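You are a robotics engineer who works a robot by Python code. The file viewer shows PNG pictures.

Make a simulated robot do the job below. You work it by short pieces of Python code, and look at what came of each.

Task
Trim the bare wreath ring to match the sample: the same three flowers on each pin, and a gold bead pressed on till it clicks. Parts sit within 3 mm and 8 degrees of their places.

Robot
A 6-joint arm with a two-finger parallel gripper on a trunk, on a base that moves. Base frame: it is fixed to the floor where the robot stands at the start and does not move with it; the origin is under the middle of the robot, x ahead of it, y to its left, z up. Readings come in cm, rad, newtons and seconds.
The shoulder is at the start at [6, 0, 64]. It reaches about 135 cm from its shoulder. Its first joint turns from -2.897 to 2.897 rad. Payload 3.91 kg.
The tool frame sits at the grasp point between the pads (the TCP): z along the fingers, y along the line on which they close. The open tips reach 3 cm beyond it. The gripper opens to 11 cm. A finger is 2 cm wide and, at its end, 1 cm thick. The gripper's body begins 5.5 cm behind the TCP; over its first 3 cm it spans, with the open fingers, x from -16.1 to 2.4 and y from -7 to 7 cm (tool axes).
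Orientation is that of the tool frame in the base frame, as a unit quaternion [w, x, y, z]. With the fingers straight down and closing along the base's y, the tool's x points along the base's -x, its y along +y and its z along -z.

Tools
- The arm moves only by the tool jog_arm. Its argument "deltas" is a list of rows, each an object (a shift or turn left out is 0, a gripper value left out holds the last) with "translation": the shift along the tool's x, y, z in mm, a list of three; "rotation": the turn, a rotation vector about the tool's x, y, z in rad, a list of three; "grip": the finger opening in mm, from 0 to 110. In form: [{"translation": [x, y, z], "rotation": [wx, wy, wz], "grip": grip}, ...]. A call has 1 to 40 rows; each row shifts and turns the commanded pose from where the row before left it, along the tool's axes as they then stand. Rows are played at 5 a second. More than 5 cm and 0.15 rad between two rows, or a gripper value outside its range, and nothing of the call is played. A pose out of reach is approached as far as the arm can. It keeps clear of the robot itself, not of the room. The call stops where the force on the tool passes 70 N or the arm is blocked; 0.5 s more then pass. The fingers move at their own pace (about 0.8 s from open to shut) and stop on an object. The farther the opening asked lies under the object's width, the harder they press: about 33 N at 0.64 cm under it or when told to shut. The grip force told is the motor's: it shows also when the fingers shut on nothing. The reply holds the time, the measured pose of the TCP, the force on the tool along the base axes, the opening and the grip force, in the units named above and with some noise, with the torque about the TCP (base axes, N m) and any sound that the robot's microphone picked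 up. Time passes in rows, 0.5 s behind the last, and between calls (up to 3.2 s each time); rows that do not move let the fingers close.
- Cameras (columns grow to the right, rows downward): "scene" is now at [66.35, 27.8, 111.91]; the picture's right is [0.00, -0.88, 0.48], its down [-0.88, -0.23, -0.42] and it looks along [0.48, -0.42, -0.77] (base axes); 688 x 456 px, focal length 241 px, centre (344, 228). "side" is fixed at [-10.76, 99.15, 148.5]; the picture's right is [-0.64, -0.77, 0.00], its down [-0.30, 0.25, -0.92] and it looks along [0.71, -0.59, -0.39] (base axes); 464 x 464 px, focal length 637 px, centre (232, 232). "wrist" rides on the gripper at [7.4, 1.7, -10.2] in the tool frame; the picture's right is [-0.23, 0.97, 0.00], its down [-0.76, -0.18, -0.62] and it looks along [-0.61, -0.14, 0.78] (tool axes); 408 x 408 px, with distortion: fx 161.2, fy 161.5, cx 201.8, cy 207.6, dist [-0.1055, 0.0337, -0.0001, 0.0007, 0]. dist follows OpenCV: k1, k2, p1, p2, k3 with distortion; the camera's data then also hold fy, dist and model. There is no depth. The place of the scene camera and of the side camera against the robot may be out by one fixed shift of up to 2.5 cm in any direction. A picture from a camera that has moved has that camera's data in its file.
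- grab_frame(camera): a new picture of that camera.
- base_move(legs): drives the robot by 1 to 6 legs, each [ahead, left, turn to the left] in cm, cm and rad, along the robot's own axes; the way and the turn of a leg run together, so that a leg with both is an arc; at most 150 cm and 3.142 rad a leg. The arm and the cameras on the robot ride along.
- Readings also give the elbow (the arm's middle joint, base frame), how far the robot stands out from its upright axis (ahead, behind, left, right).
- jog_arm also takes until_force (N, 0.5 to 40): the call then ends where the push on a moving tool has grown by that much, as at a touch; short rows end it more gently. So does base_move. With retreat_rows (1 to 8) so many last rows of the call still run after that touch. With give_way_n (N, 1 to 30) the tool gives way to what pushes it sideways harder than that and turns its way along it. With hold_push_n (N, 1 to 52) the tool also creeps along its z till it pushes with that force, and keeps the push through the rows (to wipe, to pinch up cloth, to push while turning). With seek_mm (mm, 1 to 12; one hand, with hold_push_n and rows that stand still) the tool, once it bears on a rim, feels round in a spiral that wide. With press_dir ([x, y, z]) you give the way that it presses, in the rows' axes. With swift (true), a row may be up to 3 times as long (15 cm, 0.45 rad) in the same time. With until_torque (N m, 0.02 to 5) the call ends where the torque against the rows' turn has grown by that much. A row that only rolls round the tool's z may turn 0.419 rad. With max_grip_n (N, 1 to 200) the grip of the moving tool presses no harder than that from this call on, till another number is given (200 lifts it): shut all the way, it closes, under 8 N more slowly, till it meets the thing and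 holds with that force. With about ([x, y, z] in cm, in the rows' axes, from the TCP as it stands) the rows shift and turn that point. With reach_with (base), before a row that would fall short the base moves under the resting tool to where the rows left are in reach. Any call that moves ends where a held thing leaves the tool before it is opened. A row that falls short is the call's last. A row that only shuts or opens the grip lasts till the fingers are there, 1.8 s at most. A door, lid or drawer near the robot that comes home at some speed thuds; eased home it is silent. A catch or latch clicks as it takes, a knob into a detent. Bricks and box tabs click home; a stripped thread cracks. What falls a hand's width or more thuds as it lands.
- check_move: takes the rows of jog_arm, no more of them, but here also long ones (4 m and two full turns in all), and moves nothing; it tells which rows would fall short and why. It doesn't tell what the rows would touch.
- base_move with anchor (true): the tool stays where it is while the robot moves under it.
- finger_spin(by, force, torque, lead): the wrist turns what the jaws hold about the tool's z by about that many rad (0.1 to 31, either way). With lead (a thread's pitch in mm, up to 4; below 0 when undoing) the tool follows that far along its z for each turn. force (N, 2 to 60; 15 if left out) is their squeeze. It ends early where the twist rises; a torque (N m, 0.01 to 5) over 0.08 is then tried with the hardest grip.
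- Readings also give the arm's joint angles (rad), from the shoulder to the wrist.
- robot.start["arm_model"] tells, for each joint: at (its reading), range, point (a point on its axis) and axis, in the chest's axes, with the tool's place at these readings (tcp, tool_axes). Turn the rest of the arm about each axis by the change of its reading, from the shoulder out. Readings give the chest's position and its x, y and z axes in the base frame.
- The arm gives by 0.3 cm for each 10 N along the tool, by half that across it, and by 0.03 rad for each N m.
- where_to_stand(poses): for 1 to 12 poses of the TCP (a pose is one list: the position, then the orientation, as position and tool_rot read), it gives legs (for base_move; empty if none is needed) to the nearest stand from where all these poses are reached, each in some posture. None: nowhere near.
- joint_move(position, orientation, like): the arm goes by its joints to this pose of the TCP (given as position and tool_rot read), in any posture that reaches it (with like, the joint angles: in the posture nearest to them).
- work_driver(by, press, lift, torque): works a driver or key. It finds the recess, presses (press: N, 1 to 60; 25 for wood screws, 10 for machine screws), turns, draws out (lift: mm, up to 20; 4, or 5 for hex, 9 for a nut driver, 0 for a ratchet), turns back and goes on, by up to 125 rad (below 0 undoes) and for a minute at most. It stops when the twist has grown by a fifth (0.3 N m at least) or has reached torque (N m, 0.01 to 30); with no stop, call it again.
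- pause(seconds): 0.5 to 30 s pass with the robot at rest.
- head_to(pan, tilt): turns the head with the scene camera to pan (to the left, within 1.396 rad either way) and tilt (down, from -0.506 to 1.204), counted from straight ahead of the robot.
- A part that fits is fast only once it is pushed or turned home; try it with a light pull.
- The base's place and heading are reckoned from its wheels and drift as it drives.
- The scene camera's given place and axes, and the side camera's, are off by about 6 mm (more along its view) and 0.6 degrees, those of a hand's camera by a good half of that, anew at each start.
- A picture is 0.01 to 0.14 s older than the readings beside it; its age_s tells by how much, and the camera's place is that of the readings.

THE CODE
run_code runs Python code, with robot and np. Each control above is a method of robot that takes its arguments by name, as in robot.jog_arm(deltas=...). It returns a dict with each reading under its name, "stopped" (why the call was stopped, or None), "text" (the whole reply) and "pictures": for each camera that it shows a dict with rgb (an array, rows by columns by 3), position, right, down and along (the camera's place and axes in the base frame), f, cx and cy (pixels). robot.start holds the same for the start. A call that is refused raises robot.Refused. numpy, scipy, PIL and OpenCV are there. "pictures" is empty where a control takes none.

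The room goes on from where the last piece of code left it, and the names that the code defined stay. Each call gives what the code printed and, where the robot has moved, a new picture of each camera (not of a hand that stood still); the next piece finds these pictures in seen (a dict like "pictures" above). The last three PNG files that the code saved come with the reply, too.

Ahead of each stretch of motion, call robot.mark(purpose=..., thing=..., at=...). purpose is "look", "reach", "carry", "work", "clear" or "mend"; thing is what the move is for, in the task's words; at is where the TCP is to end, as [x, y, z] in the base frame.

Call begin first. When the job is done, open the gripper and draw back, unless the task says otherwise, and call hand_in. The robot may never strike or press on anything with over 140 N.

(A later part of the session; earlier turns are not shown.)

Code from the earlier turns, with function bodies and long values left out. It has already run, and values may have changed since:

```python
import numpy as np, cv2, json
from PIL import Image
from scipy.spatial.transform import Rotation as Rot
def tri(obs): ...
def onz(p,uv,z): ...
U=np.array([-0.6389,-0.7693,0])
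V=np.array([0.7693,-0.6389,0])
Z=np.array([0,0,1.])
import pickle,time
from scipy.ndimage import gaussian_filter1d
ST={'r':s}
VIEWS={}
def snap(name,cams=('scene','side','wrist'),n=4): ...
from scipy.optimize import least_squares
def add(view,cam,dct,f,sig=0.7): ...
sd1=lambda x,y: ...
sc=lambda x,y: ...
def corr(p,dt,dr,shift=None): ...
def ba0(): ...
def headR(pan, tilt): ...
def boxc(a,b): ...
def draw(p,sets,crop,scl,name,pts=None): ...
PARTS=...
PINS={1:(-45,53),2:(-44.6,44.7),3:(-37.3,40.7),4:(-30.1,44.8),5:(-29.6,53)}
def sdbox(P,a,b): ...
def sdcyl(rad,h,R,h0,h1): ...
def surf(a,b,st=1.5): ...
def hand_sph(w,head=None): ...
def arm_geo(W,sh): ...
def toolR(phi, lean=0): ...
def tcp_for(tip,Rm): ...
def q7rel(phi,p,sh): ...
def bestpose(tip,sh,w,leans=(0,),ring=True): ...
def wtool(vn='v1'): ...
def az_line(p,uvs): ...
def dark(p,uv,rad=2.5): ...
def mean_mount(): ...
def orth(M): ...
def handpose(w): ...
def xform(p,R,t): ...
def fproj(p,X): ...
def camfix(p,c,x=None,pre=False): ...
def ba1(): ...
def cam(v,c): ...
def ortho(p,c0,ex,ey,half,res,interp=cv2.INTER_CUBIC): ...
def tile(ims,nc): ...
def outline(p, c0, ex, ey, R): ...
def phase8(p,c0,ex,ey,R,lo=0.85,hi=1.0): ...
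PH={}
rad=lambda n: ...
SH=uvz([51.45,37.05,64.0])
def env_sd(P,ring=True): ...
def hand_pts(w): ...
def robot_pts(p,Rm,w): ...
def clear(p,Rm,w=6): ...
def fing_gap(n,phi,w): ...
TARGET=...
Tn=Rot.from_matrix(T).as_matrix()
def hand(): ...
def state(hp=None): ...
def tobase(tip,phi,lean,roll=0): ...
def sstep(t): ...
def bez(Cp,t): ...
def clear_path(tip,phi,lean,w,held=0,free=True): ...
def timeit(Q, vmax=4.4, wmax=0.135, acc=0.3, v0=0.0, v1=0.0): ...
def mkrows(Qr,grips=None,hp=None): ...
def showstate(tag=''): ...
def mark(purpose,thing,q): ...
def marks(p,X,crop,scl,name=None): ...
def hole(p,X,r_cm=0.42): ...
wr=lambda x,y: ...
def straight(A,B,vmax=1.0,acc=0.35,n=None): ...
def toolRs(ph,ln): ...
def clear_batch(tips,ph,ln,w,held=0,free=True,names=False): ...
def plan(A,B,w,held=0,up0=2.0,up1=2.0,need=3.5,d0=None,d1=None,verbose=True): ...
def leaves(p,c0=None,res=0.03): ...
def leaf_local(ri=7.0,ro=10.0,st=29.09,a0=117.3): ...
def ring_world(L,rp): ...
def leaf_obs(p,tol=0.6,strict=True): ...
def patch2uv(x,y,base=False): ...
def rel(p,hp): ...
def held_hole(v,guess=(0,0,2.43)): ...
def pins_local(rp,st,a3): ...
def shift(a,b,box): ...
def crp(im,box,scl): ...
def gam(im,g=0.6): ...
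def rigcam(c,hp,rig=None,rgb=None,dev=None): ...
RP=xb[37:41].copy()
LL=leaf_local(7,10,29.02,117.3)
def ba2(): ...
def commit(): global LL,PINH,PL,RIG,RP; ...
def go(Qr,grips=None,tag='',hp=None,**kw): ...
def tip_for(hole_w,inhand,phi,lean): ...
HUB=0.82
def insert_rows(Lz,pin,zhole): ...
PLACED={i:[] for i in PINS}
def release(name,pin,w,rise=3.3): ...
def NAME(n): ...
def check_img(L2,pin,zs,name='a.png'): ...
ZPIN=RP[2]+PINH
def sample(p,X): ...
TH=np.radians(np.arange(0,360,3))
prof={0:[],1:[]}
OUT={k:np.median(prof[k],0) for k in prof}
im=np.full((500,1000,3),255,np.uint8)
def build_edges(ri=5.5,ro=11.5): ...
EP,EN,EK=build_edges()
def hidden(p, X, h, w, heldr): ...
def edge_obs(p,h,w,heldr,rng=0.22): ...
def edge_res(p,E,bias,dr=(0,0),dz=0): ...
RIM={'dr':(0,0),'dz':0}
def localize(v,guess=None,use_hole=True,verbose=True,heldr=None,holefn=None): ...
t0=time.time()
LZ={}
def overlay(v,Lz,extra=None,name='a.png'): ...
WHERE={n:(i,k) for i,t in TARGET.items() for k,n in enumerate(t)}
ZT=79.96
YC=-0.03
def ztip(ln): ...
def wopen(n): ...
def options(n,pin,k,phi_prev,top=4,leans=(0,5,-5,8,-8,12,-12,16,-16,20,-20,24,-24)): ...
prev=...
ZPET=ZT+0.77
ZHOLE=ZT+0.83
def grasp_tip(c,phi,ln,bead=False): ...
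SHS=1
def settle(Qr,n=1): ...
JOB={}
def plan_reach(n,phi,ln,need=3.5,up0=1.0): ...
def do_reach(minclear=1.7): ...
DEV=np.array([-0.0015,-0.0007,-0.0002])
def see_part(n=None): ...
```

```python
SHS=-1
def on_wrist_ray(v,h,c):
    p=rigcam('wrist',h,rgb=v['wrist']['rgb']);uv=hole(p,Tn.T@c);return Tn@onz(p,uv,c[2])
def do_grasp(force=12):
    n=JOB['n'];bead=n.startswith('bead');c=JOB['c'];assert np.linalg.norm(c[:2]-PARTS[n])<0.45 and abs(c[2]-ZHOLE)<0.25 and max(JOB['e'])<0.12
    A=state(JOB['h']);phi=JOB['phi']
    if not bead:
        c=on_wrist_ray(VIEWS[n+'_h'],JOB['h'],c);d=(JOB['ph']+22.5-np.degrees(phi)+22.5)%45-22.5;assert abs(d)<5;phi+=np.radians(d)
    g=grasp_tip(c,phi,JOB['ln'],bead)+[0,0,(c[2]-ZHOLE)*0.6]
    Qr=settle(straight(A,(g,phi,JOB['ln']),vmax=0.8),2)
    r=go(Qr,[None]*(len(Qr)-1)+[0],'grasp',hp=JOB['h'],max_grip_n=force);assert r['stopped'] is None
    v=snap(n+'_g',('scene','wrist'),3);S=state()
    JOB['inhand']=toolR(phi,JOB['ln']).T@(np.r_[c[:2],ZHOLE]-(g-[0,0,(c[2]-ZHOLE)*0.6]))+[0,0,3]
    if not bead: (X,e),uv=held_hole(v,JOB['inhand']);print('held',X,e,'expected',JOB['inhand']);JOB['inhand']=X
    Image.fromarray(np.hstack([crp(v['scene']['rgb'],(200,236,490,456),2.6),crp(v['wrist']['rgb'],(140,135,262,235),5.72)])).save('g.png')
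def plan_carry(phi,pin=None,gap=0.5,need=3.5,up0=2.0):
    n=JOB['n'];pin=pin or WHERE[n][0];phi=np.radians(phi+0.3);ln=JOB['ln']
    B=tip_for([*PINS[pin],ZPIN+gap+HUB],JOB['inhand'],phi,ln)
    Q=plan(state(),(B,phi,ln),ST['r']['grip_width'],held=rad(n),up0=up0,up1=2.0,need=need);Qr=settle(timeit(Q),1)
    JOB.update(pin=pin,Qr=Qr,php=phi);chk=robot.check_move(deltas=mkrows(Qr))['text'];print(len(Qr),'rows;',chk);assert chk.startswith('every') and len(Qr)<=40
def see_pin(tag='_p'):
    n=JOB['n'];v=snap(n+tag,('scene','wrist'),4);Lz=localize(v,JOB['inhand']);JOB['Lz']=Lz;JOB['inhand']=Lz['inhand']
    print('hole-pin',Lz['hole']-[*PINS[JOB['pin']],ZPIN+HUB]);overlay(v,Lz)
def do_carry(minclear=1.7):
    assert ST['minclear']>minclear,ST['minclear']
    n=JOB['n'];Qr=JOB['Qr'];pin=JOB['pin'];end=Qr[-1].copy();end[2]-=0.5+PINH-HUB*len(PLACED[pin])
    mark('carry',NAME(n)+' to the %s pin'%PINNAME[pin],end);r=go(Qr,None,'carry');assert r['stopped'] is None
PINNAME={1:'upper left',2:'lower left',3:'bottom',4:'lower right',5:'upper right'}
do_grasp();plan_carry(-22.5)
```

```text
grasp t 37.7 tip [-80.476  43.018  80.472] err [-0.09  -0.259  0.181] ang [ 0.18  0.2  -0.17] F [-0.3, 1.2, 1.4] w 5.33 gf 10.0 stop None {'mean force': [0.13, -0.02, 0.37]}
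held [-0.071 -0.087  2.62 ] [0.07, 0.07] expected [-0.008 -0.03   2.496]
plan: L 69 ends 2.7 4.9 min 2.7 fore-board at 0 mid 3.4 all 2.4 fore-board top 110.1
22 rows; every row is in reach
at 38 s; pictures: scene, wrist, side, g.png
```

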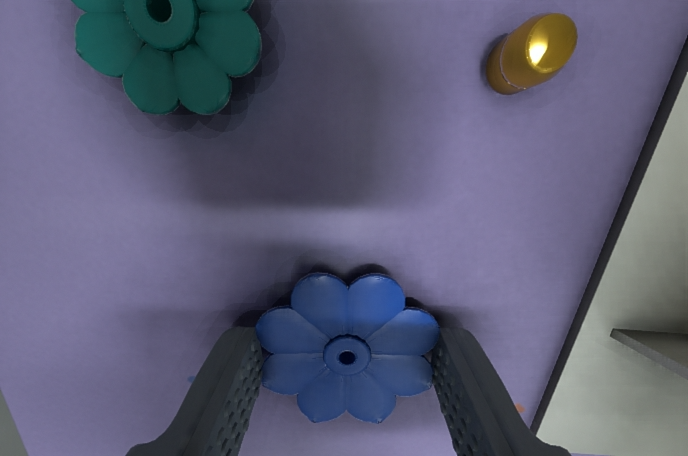

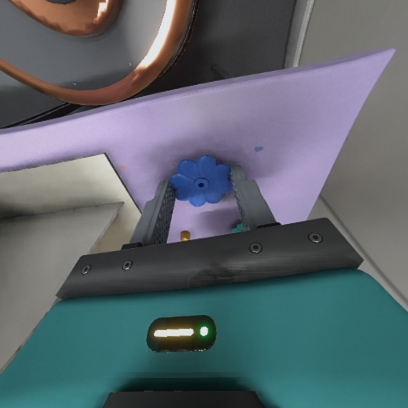

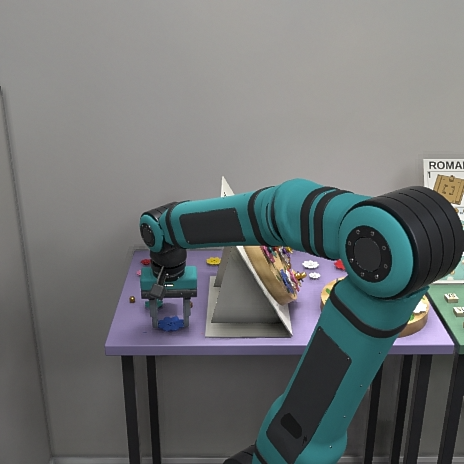

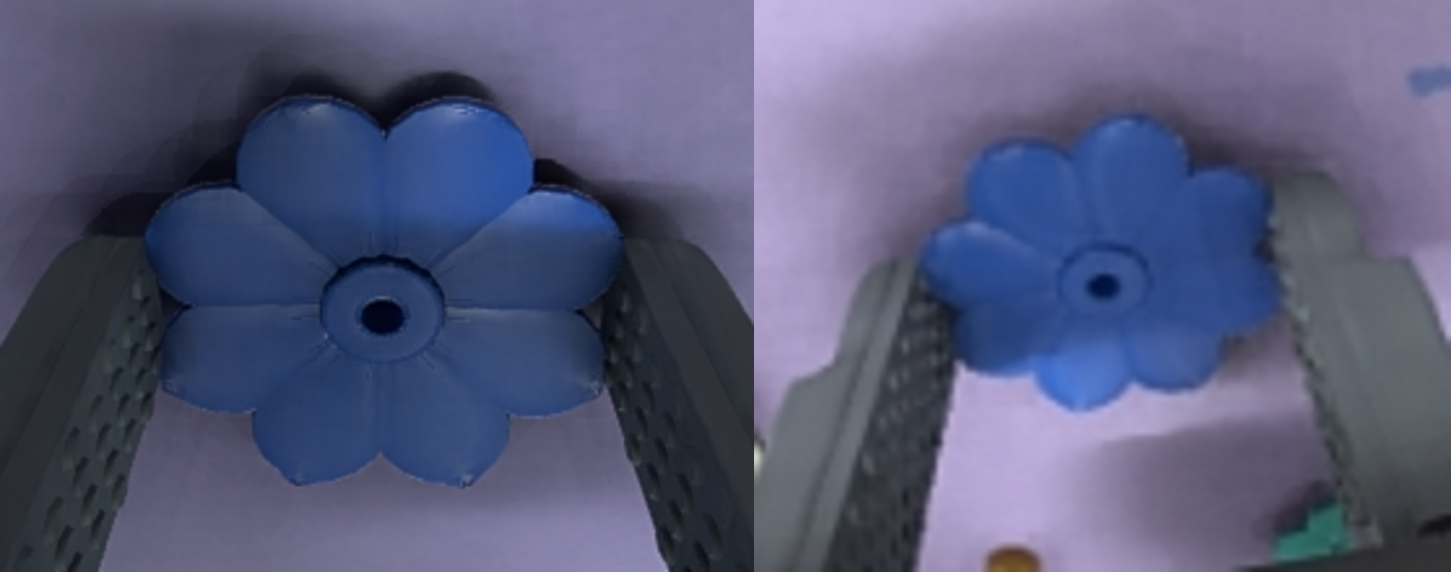

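```python
def localize(v,guess=None,use_hole=True,verbose=True,heldr=None,holefn=None):
    h0=handpose(v['wrist']);x=np.zeros(14);x[9:12]=guess if guess is not None else (0,0,2.5);g0=x[9:12].copy();w=v['r']['grip_width']
    if heldr is None: heldr=w/2*1.09 if v['r']['grasp_force']>2 else 0
    def cams(x):
        h=(h0[0]+x[:3],Rot.from_rotvec(x[3:6])*h0[1]);return h,[rigcam(c,h,rgb=v[c]['rgb'],dev=x[6:9]) for c in('scene','wrist')]
    for it,rng in enumerate((0.45,0.3,0.2,0.15)):
        h,cs=cams(x);Es=[edge_obs(p,h,w,heldr,rng) for p in cs]
        uv=[(holefn or hole)(p,h[0]+h[1].apply(x[9:12])) for p in cs] if use_hole and it>0 else None
        def res(x,det=False):
            h,cs=cams(x);r=[];d=[]
            for j,(p,E) in enumerate(zip(cs,Es)):
                e=edge_res(p,E,x[12+j],**RIM);r.append(e);d.append((len(e),round(float(np.median(np.abs(e))*1.48),2)))
            if uv is not None:
                for p,q in zip(cs,uv):
                    if q is not None: r.append((fproj(p,h[0]+h[1].apply(x[9:12]))[0]-q)/0.25);d.append(r[-1].round(1))
            if det: return d
            return np.concatenate(r+[x[:9]/np.r_[.2,.2,.1,[.002]*3,.005,.005,.001],(x[9:12]-g0)/0.3,x[12:]/.3])
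        o=least_squares(res,x,loss='cauchy' if it>1 else 'soft_l1',f_scale=1.5,x_scale=np.r_[[.1]*3,[.003]*6,[.1]*3,.2,.2],max_nfev=25);x=o.x
    h,cs=cams(x);Hw=Tn@(h[0]+h[1].apply(x[9:12]))
    if verbose: print('loc: d',Tn@x[:3],'mrad',(x[3:9]*1000).round(1),'in hand',x[9:12],'fit',res(x,True))
    return {'h':h,'cs':cs,'hole':Hw,'inhand':x[9:12].copy(),'h0':h0,'Es':Es,'x':x}
RIM={'dr':(0.015,-0.02),'dz':0}
JOB['inhand']=np.array([-0.1,-0.03,2.66])
do_carry();see_pin()
```

```text
carry t 42.4 tip [-43.77   45.182  86.756] err [ 0.22  -0.009 -0.081] ang [-0.03  0.15  0.01] F [0.7, 0.1, -0.4] w 5.33 gf 9.6 stop None 
loc: d [-0.197 -0.124  0.037] mrad [-5.3  4.7 -0.9 -8.5  5.3  0.4] in hand [-0.1   -0.063  2.697] fit [(314, 0.44), (177, 0.63), array([-0.3, -0. ]), array([-1.9,  0.1])]
hole-pin [ 0.035 -0.087  0.384]
at 42 s; pictures: scene, wrist, side, a.png
```

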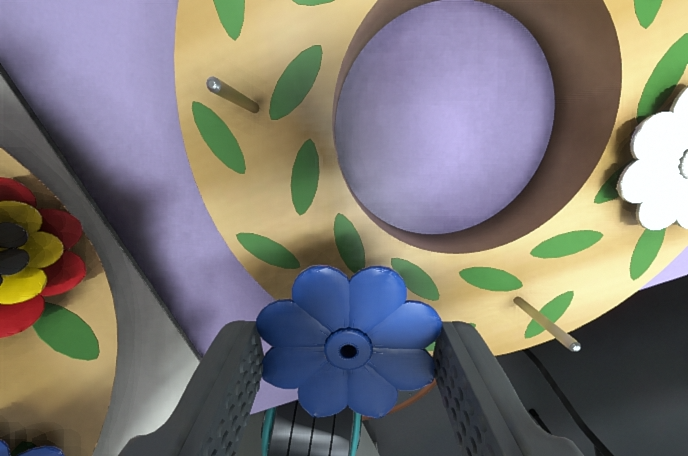

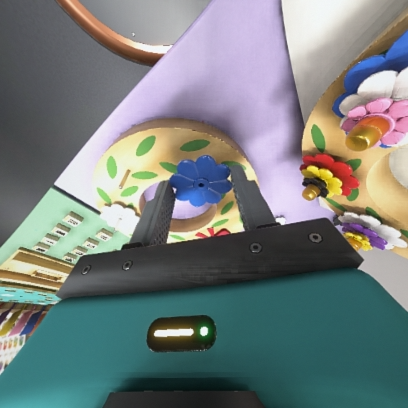

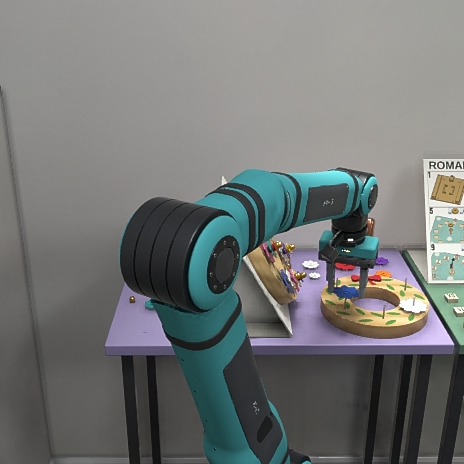

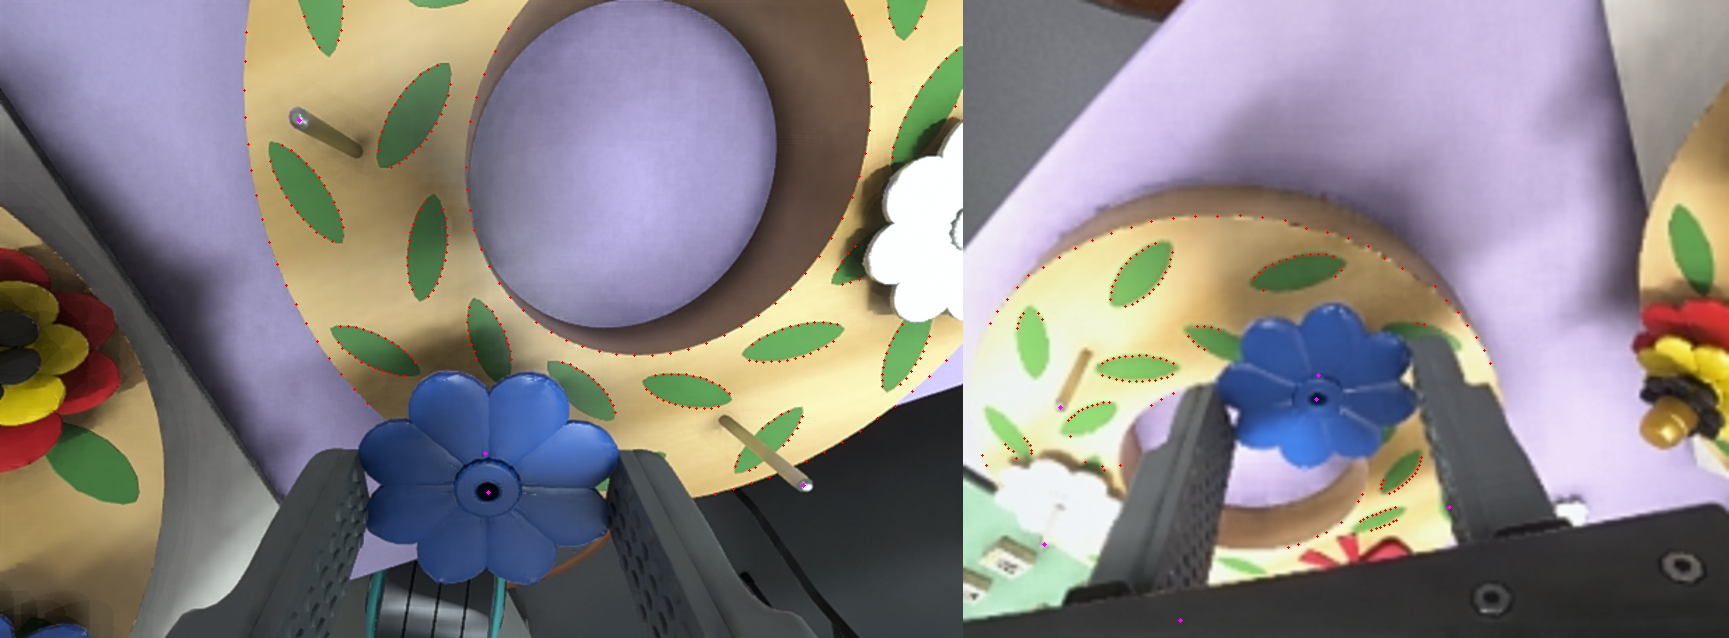

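```python
def do_insert(until=3.5):
    n=JOB['n'];pin=JOB['pin'];Lz=JOB['Lz'];k=len(PLACED[pin]);off=Lz['hole']-[*PINS[pin],ZPIN+HUB]
    assert np.linalg.norm(off[:2])<0.35 and 0.12<off[2]<1.0,off
    zh=RP[2]+HUB*(k+1)+0.05;Qr=insert_rows(Lz,pin,zh)
    r=go(Qr,None,'insert',hp=Lz['h'],until_force=until)
    v=snap(n+'_i',('scene','wrist'),2);L2=localize(v,Lz['inhand'],use_hole=False);d=L2['hole']-[*PINS[pin],zh];print('hole-goal',d)
    Image.fromarray(np.hstack([crp(v['scene']['rgb'],(200,236,490,456),2.6),crp(v['wrist']['rgb'],(140,135,262,235),5.72)])).save('g.png')
    return r['stopped'] is None and abs(d[2])<0.2 or -0.2<d[2]<0.1
def do_release():
    n=JOB['n'];pin=JOB['pin'];k=len(PLACED[pin]);release(n,pin,JOB['w'],rise=3.3-HUB*k)
    v=snap(n+'_r',('scene','wrist'),3);L2=localize(v,use_hole=False);check_img(L2,pin,[(HUB*k+.77,rad(n),22.5 if k==1 else 0)])
    print('phase',[np.round(phase8(p,Tn.T@np.r_[PINS[pin],RP[2]+HUB*k+.77],U,V,rad(n)),2).tolist() for p in L2['cs']])
ok=do_insert();print(ok)
if ok: do_release()
```

```text
insert t 43.7 tip [-43.968  45.299  86.569] err [0.014 0.153 3.073] ang [0.12 0.09 0.17] F [0.1, 0.2, -0.7] w 5.33 gf 10.0 stop stopped in row 4: the force on the tool changed by as much as was asked; the commanded pose now lies on the row's line, as far along as the tool got {'stopped in row 4': "the force on the tool changed by as much as was asked; the commanded pose now lies on the row's line, as far along as the tool got"}
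loc: d [-0.159 -0.118 -0.028] mrad [-3.7  2.7 -1.3 -7.9  5.3  0.9] in hand [-0.1   -0.063  2.697] fit [(307, 0.44), (162, 0.7)]
hole-goal [-0.132  0.037  3.047]
False
at 44 s; pictures: scene, wrist, side, g.png
```

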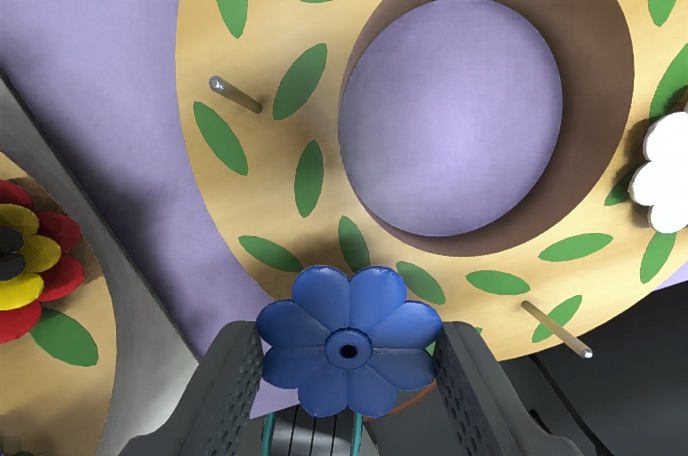

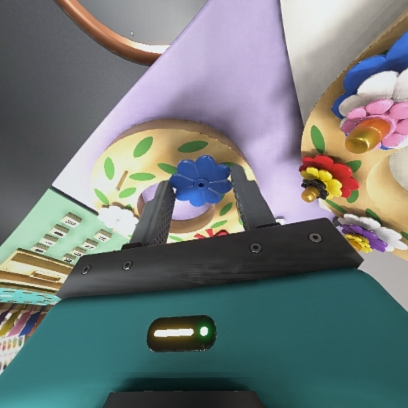

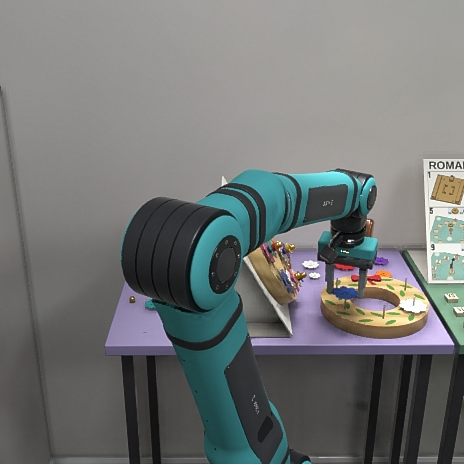

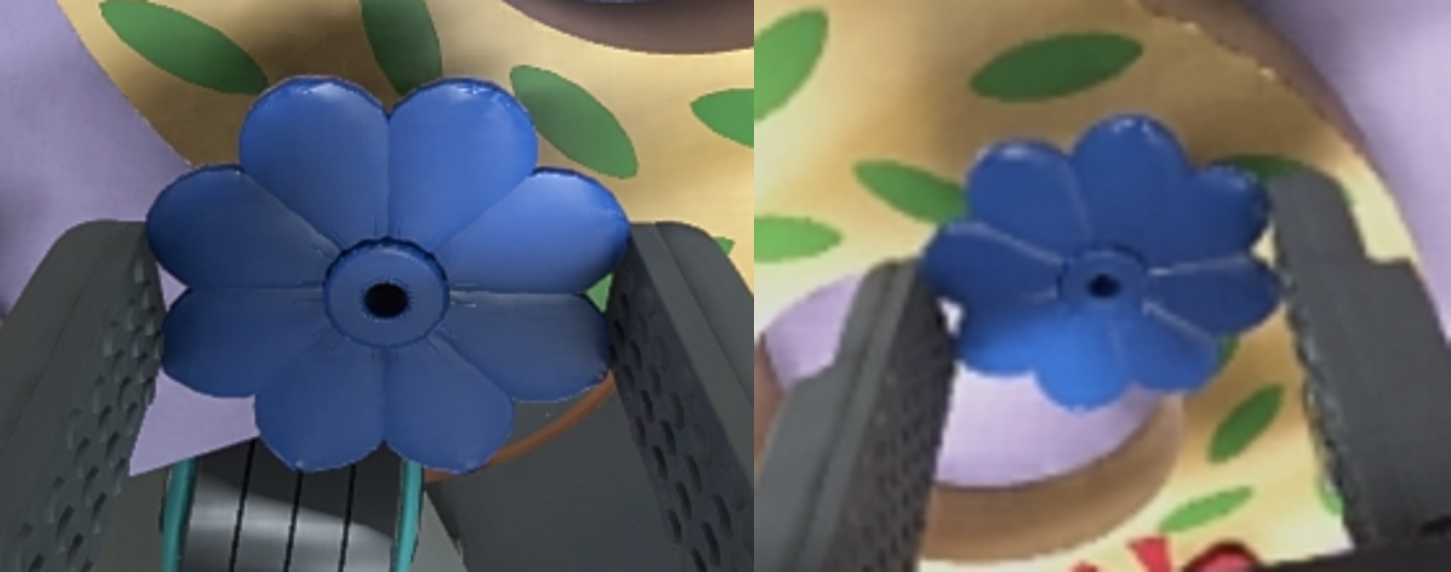

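```python
def do_align(gap=0.27,n=3):
    Lz=JOB['Lz'];A=state(Lz['h']);Qr=straight(A,(tip_for([*PINS[JOB['pin']],ZPIN+gap+HUB],Lz['inhand'],A[1],A[2]),A[1],A[2]),n=n)
    r=go(Qr,None,'align',hp=Lz['h']);assert r['stopped'] is None;see_pin('_a')
see_pin('_s');do_align()
```

```text
loc: d [-0.158 -0.118 -0.027] mrad [-3.7  2.7 -1.5 -8.   5.3  0.8] in hand [-0.099 -0.065  2.696] fit [(307, 0.43), (170, 0.75), array([-0.3, -0. ]), array([-1.8,  0.1])]
hole-pin [-0.13   0.034  0.134]
align t 44.3 tip [-43.912  45.168  86.525] err [ 0.072  0.02  -0.154] ang [-0.38  0.23 -0.35] F [-0.1, 1.3, 0.3] w 5.33 gf 9.7 stop None 
loc: d [-0.111 -0.017  0.048] mrad [-6.9  4.6 -1.9 -8.9  5.7  0.1] in hand [-0.094 -0.069  2.693] fit [(305, 0.42), (172, 0.77), array([-0.3, -0. ]), array([-2. ,  0.1])]
hole-pin [-0.013 -0.002  0.168]
at 44 s; pictures: scene, wrist, side, a.png
```

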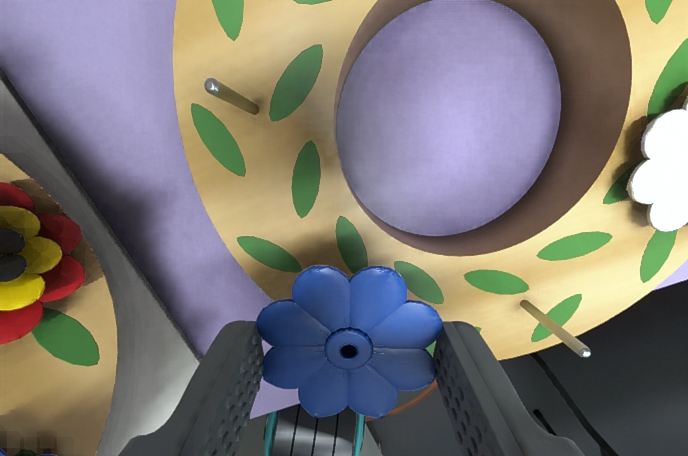

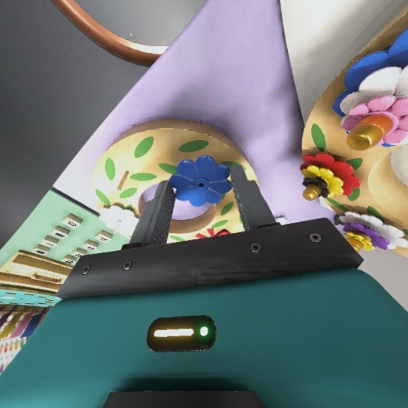

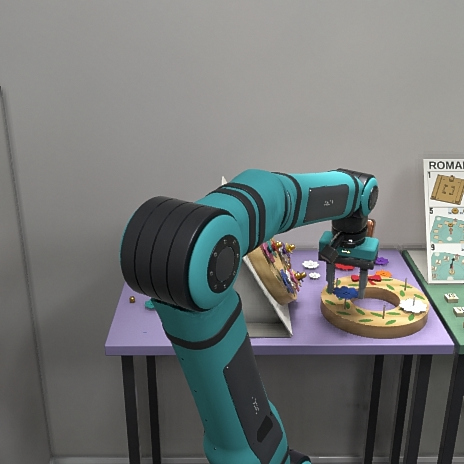

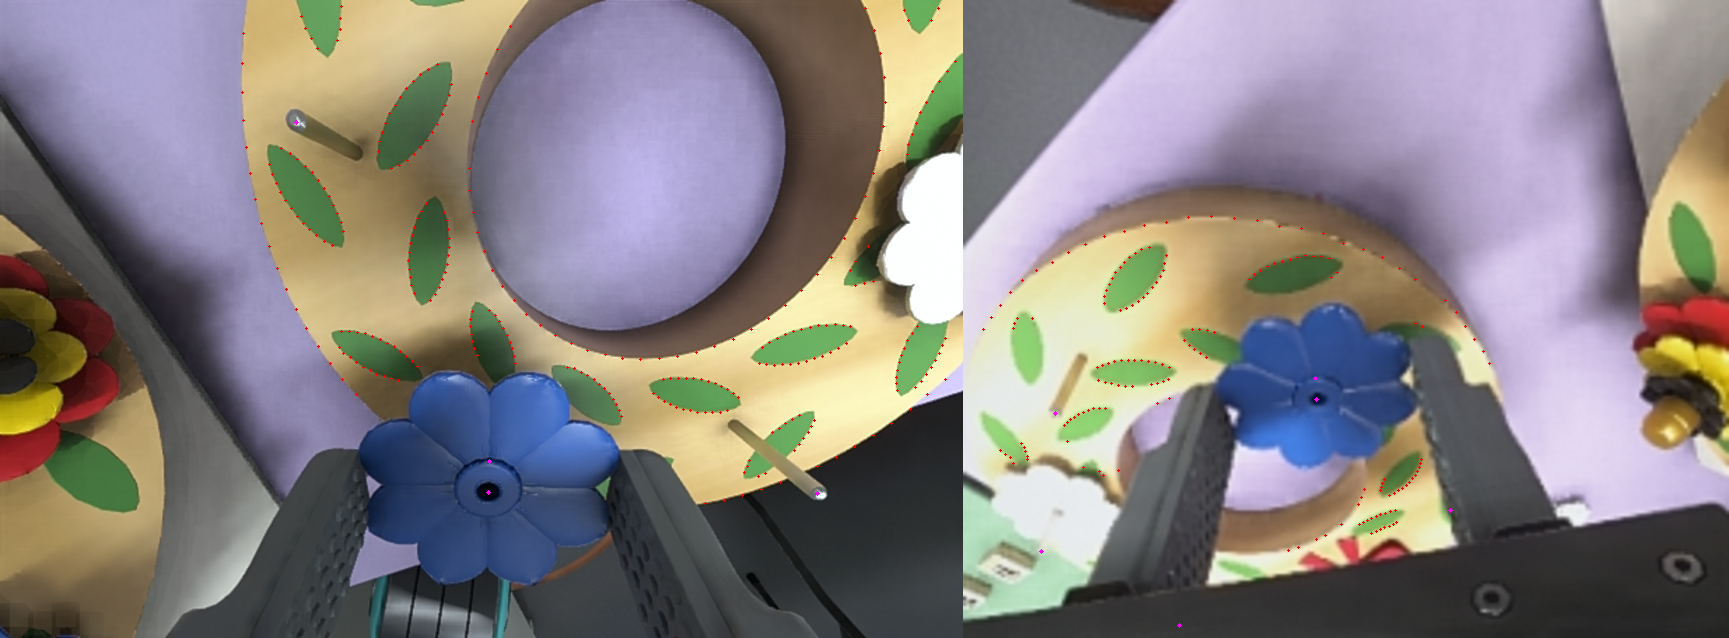

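```python
def insert_rows(Lz,pin,zhole,gain=1.0):
    A=state(Lz['h']);B=tip_for([*PINS[pin],zhole],Lz['inhand'],A[1],A[2]);D=A[0][2]-B[2]
    e=B[:2]-A[0][:2];e=e*gain*(np.linalg.norm(e)>0.025);B[:2]=A[0][:2]+e
    gap=Lz['hole'][2]-HUB-ZPIN;dz=[max(0.04,gap-0.3)]
    while dz[-1]<D-1e-6:
        st=0.14 if dz[-1]<gap+0.2 else min(0.48,max(0.15,(D-dz[-1])*0.55));dz.append(min(D,dz[-1]+st))
    return np.array([[B[0],B[1],A[0][2]-d,A[1],A[2]] for d in dz]+[[B[0],B[1],B[2],A[1],A[2]]])
ok=do_insert();print(ok)
if ok: do_release()
```

```text
insert t 46.9 tip [-43.916  45.128  84.269] err [ 0.082 -0.025  0.776] ang [ 0.07  0.08 -0.32] F [0.3, -0.9, 0.9] w 5.33 gf 9.4 stop stopped in row 10: the force on the tool changed by as much as was asked; the commanded pose now lies on the row's line, as far along as the tool got {'stopped in row 10': "the force on the tool changed by as much as was asked; the commanded pose now lies on the row's line, as far along as the tool got"}
loc: d [-0.128 -0.076 -0.129] mrad [-3.3  4.2  0.4 -8.8  5.1  2. ] in hand [-0.094 -0.069  2.693] fit [(218, 0.52), (138, 0.78)]
hole-goal [-0.043 -0.106  0.647]
False
at 47 s; pictures: scene, wrist, side, g.png
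```

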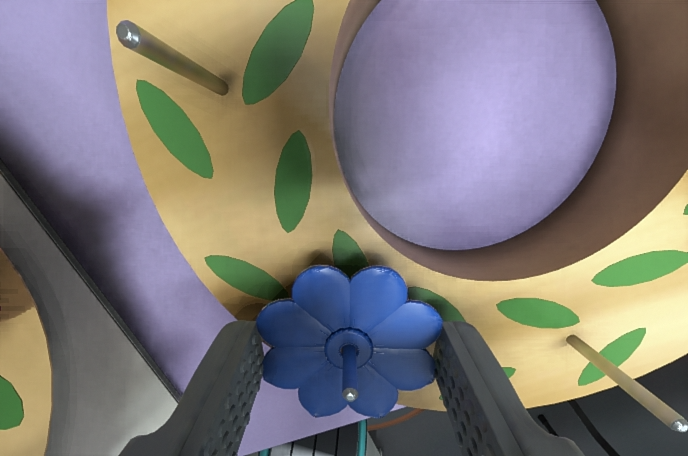

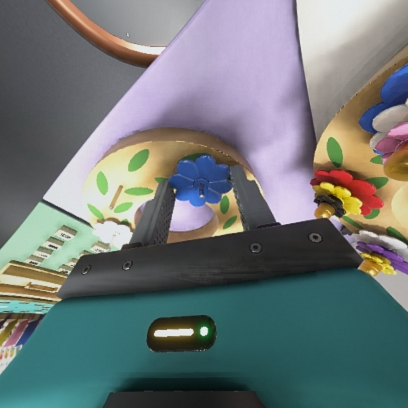

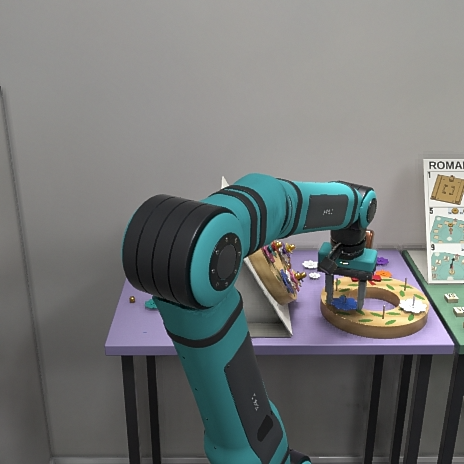

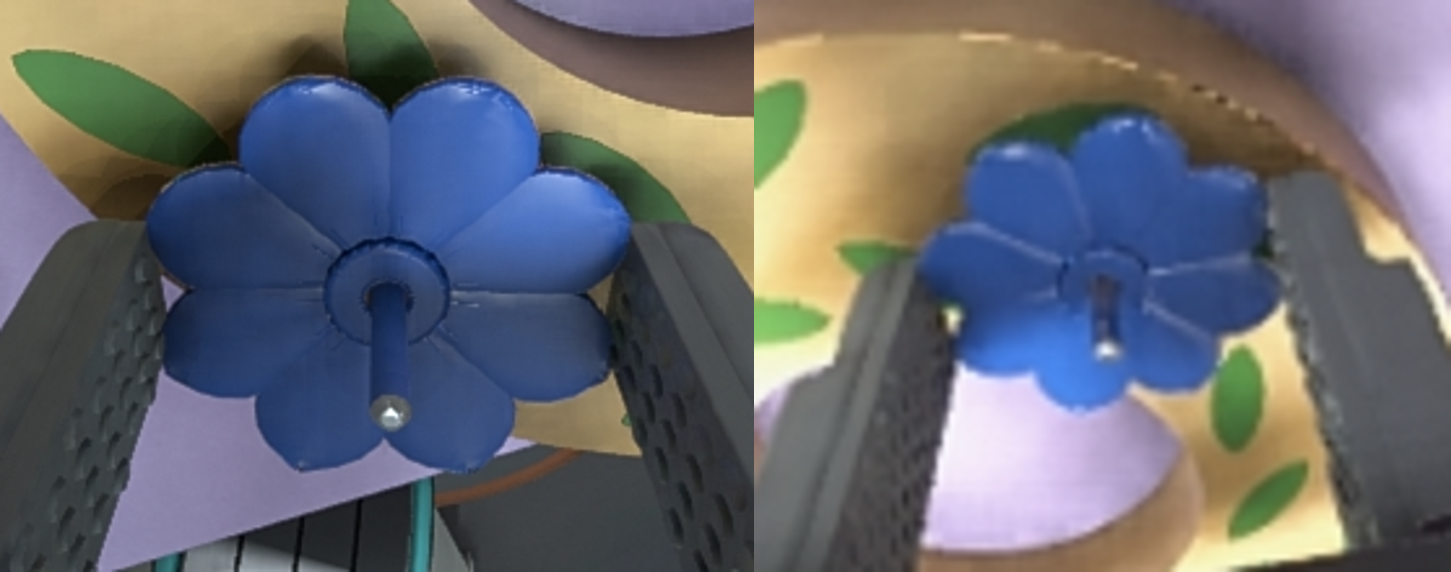

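```python
def finish_down(until=8):
    n=JOB['n'];pin=JOB['pin'];k=len(PLACED[pin]);zh=RP[2]+HUB*(k+1)+0.06
    L2=localize(VIEWS[n+'_i'],JOB['inhand'],use_hole=False,verbose=False);A=state(L2['h']);B=tip_for([*PINS[pin],zh],JOB['inhand'],A[1],A[2]);B[:2]=A[0][:2]+0.8*(B[:2]-A[0][:2])
    Qr=settle(straight(A,(B,A[1],A[2]),vmax=0.35),1);r=go(Qr,None,'lower',hp=L2['h'],until_force=until)
    v=snap(n+'_i',('scene','wrist'),2);L2=localize(v,JOB['inhand'],use_hole=False);d=L2['hole']-[*PINS[pin],zh];print('hole-goal',d)
    return -0.2<d[2]<0.25
ok=finish_down();print(ok)
if ok: do_release()
```

```text
lower t 47.9 tip [-44.045  45.273  83.702] err [-0.051  0.139  0.199] ang [-0.02  0.1  -0.31] F [-1.3, -0.2, -0.4] w 5.33 gf 9.6 stop None 
loc: d [ 0.009 -0.147 -0.164] mrad [-3.3  3.9  1.7 -9.1  5.7  3.4] in hand [-0.094 -0.069  2.693] fit [(192, 0.5), (121, 0.86)]
hole-goal [-0.036 -0.032  0.035]
True
release t 49.6 w 6.6 F [-0.3, -1.1, -0.3] None {}
loc: d [ 0.02  -0.076  0.017] mrad [-6.4  4.5 -1.  -8.4  5.4  0.7] in hand [-0.  -0.   2.5] fit [(313, 0.47), (212, 0.63)]
phase [[43.56, 0.1], [0.59, 0.12]]
at 50 s; pictures: scene, wrist, side, a.png
```

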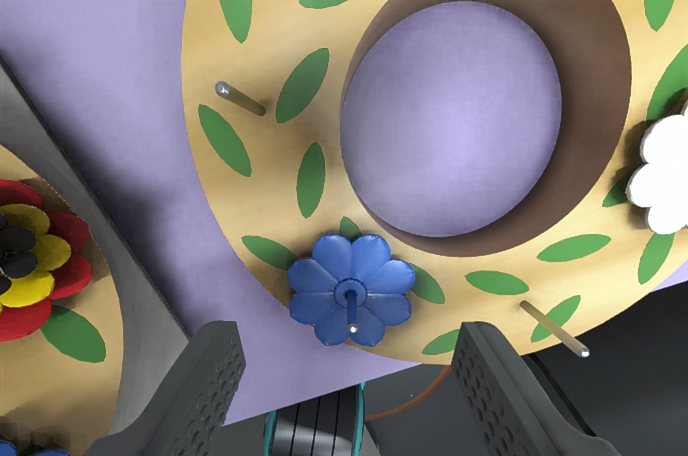

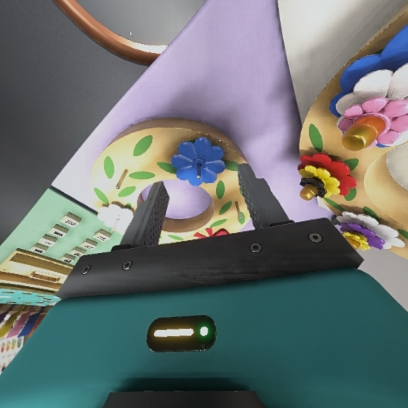

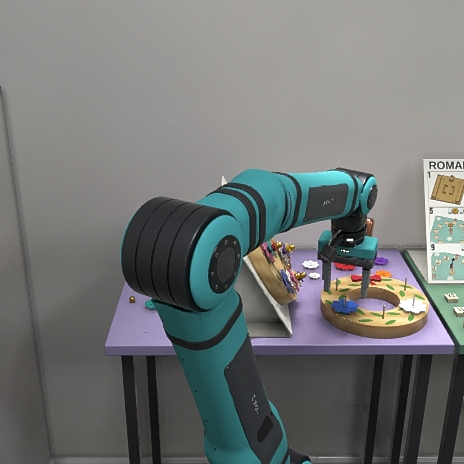

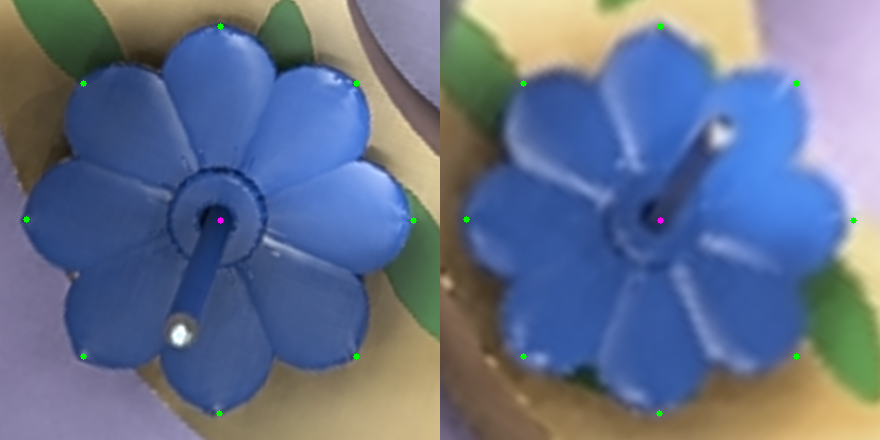

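```python
def pin_edges(p,i,zs):
    out=[]
    for z in zs:
        X=Tn.T@np.r_[PINS[i],RP[2]+z];d=X-p['position']
        if d@p['along']<2: continue
        ex=np.cross(d,Z);ex/=np.linalg.norm(ex);t=np.arange(-.42,.421,.01)
        I=np.mean([sample(p,X+np.outer(t,ex)+Z*dz) for dz in np.linspace(-.12,.12,7)],0)
        if np.isnan(I).any(): continue
        g=np.linalg.norm(np.gradient(gaussian_filter1d(I,1.5,axis=0),axis=0),axis=1);es=[]
        for m in(t<-.09,t>.09):
            j=np.where(m,g,0).argmax();wv=np.clip(g-0.6*g[j],0,None)*(np.abs(t-t[j])<.06);es.append(((wv*t).sum()/wv.sum(),g[j]))
        if min(es[0][1],es[1][1])>2 and .33<es[1][0]-es[0][0]<.46: out.append(((Tn@ex)[:2],(es[0][0]+es[1][0])/2,es[1][0]-es[0][0],z))
    return out
PE={i:[] for i in PINS};keep=dict(PLACED)
for vn in('wL2','wL4','wL5','wL6','wL7','blueL_p','blueL_a','blueL_i','blueL_r'):
    PLACED={i:[] for i in PINS}
    if vn=='wL7' or vn[0]=='b': PLACED[4]=['whiteL']
    if vn=='blueL_r': PLACED[2]=['blueL']
    L_=localize(VIEWS[vn],use_hole=False,verbose=False)
    for p,c in zip(L_['cs'],'sw'):
        for i in PINS:
            e=pin_edges(p,i,np.arange(1.2 if PLACED[i] else .5,2.7,.3))
            if len(e)>=3: PE[i].append((vn,c,e[0][0],np.median([a[1] for a in e]),np.median([a[2] for a in e]),len(e)))
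PLACED=keep
for i in PINS:
    print('pin',i,[(a,c,int(np.degrees(np.arctan2(ex[1],ex[0]))),round(float(o),3)) for a,c,ex,o,w_,n in PE[i]])
    A=np.array([e[2]*(1 if e[1]=='s' else .5) for e in PE[i]]+[[.3,0],[0,.3]]);b=np.array([e[3]*(1 if e[1]=='s' else .5) for e in PE[i]]+[0,0]);print('   ',np.linalg.lstsq(A,b,rcond=None)[0],np.median([e[4] for e in PE[i]]))
```

```text
pin 1 [('wL2', 'w', 45, 0.004), ('blueL_p', 's', 39, 0.021), ('blueL_a', 's', 40, 0.022), ('blueL_i', 's', 39, 0.027), ('blueL_r', 's', 39, 0.019), ('blueL_r', 'w', -16, 0.017)]
    [0.02  0.009] 0.38697006227064834
pin 2 [('wL2', 's', 115, 0.002), ('wL2', 'w', 64, 0.014), ('wL4', 'w', 64, -0.003), ('wL5', 'w', 64, 0.0), ('wL6', 'w', 64, -0.003), ('wL7', 'w', 64, -0.001), ('blueL_i', 's', 158, -0.008), ('blueL_i', 'w', -33, -0.029), ('blueL_r', 's', 159, 0.004), ('blueL_r', 'w', -34, -0.047)]
    [-0.003  0.004] 0.3820841517789717
pin 3 [('wL2', 's', 153, 0.003), ('wL2', 'w', 67, 0.012), ('wL4', 's', 155, 0.002), ('wL4', 'w', 68, 0.006), ('wL5', 's', 154, 0.003), ('wL5', 'w', 67, 0.0), ('wL6', 's', 155, 0.003), ('wL6', 'w', 68, 0.005), ('wL7', 's', 154, 0.004), ('wL7', 'w', 68, 0.005), ('blueL_p', 's', -150, -0.007), ('blueL_p', 'w', -73, -0.019), ('blueL_a', 's', -150, -0.007), ('blueL_a', 'w', -73, -0.017), ('blueL_i', 's', -150, -0.008), ('blueL_i', 'w', -73, -0.027), ('blueL_r', 's', -150, -0.008), ('blueL_r', 'w', -73, -0.018)]
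    [0.001 0.012] 0.3860265873051533
pin 4 [('wL2', 's', -158, -0.005), ('wL6', 's', -157, -0.005), ('wL7', 's', -158, -0.004)]
    [0.004 0.002] 0.38686085444240376
pin 5 [('wL2', 's', -47, -0.0), ('wL4', 's', -55, -0.002), ('wL4', 'w', 2, -0.008), ('wL5', 's', -51, -0.002), ('wL5', 'w', 2, -0.045), ('wL6', 's', -52, -0.006), ('wL7', 's', -52, -0.006), ('wL7', 'w', 2, -0.029)]
    [-0.022 -0.013] 0.3890957893460289
at 50 s; pictures: none, as the robot has not moved
```

```python
PINS[1]=(PINS[1][0]+.017,PINS[1][1]+.012);PINS[3]=(PINS[3][0],PINS[3][1]+.01)
def plan_reach(n,phi,ln,need=3.5,up0=1.0):
    phi,ln=np.radians([phi,ln]);g=grasp_tip(PARTS[n],phi,ln,n.startswith('bead'));w=wopen(n)
    Q=plan(state(),(g+[0,0,1.7],phi,ln),max(w,ST['r']['grip_width']),up0=up0,up1=1.5,need=need)
    JOB.update(n=n,phi=phi,ln=ln,w=w,g=g,Qr=settle(timeit(Q),1));chk=robot.check_move(deltas=mkrows(JOB['Qr']))['text'];print(len(JOB['Qr']),'rows;',chk)
    assert chk.startswith('every') and len(JOB['Qr'])<=40
def plan_carry(phi,pin=None,gap=0.6,need=3.5,up0=2.0):
    n=JOB['n'];pin=pin or WHERE[n][0];phi=np.radians(phi+0.3);ln=JOB['ln']
    B=tip_for([*PINS[pin],ZPIN+gap+HUB],JOB['inhand'],phi,ln)
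    Q=plan(state(),(B,phi,ln),ST['r']['grip_width'],held=rad(n),up0=up0,up1=2.0,need=need);Qr=settle(timeit(Q),2)
    JOB.update(pin=pin,Qr=Qr,php=phi);chk=robot.check_move(deltas=mkrows(Qr))['text'];print(len(Qr),'rows;',chk);assert chk.startswith('every') and len(Qr)<=40
def do_align(gap=0.3,n=2):
    Lz=JOB['Lz'];A=state(Lz['h']);Qr=settle(straight(A,(tip_for([*PINS[JOB['pin']],ZPIN+gap+HUB],Lz['inhand'],A[1],A[2]),A[1],A[2]),n=n),2)
    r=go(Qr,None,'align',hp=Lz['h']);assert r['stopped'] is None;see_pin('_a')
plan_reach('pinkL',-87.2,0)
Qr=JOB['Qr'];c,nm=clear_batch(Qr[:,:3],Qr[:,3],Qr[:,4],6.7,free=False,names=True)
for q,a,b in zip(Qr,c,nm): print(q[:3].round(1),np.degrees(q[3:]).round(),round(a,1),b)
```

```text
plan: L 76 ends 2.4 2.3 min 2.3 body-wall at 76 mid 3.2 all 2.3 body-wall top 109.7
23 rows; every row is in reach
[-44.1  45.3  87.5] [-22.  -8.] 4.0 fing-sflow
[-44.3  45.5  89.6] [-22.  -8.] 4.3 fing-sflow
[-45.3  46.2  92.6] [-22.  -8.] 4.2 fing-sflow
[-47.3  47.5  96.2] [-22.  -8.] 5.2 fing-sflow
[-49.7  49.1  99.3] [-23.  -7.] 5.5 fing-sflow
[-52.5  50.8 102.1] [-25.  -7.] 5.9 fing-sring
[-55.5  52.6 104.6] [-29.  -7.] 4.6 fing-sring
[-58.8  54.5 106.6] [-33.  -6.] 3.6 fing-sring
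[-62.2  56.5 108.2] [-38.  -5.] 4.4 fing-board
[-65.7  58.7 109.3] [-44.  -5.] 3.5 fing-board
[-69.3  60.9 109.7] [-50.  -4.] 3.8 fing-board
[-72.9  63.3 109.3] [-57.  -3.] 3.6 fing-board
[-76.1  65.7 107.8] [-63.  -3.] 3.7 fing-board
[-78.6  68.  105.2] [-69.  -2.] 5.7 fing-board
[-80.4  69.9 101.7] [-74.  -1.] 3.8 head-board
[-81.4  71.3  97.8] [-79.  -1.] 3.5 head-board
[-81.9  72.4  93.7] [-83.  -0.] 3.2 body-wall
[-82.1  73.   89.6] [-86.  -0.] 2.6 body-wall
[-82.1  73.3  86.4] [-87.  -0.] 2.4 body-wall
[-82.1  73.3  84.1] [-87.  -0.] 2.4 body-wall
[-82.1  73.3  82.6] [-87.   0.] 2.3 body-wall
[-82.1  73.3  82. ] [-87.   0.] 2.3 body-wall
[-82.1  73.3  82. ] [-87.   0.] 2.3 body-wall
at 50 s; pictures: scene, wrist, side
```

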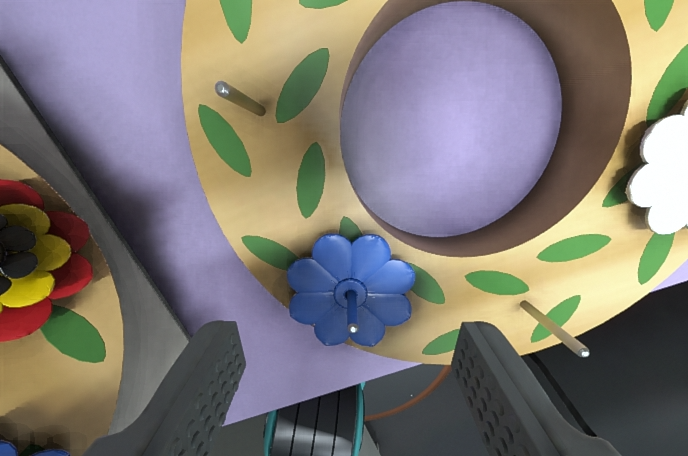

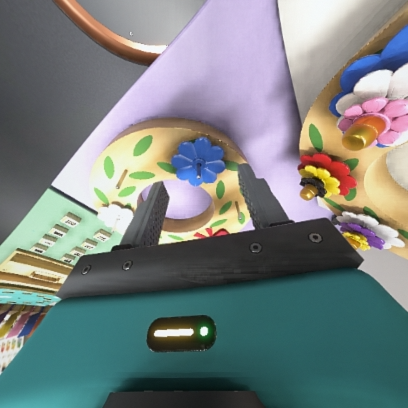

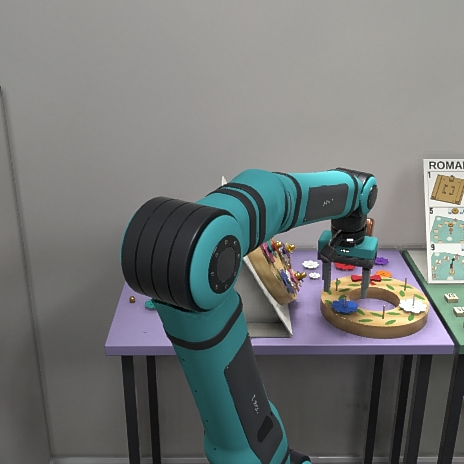

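```python
do_reach();see_part()
```

```text
reach t 55.4 tip [-81.544  73.49   82.186] err [0.583 0.148 0.196] ang [-0.5  -0.1  -0.21] F [-0.6, 0.6, -0.4] w 6.6 gf 0.1 stop None 
part pinkL [ 0.416  0.134 -0.568] [0.12, 0.12] phase [[25.74, 0.17], [26.28, 0.15]] map 25.3
at 55 s; pictures: scene, wrist, side, p.png
```

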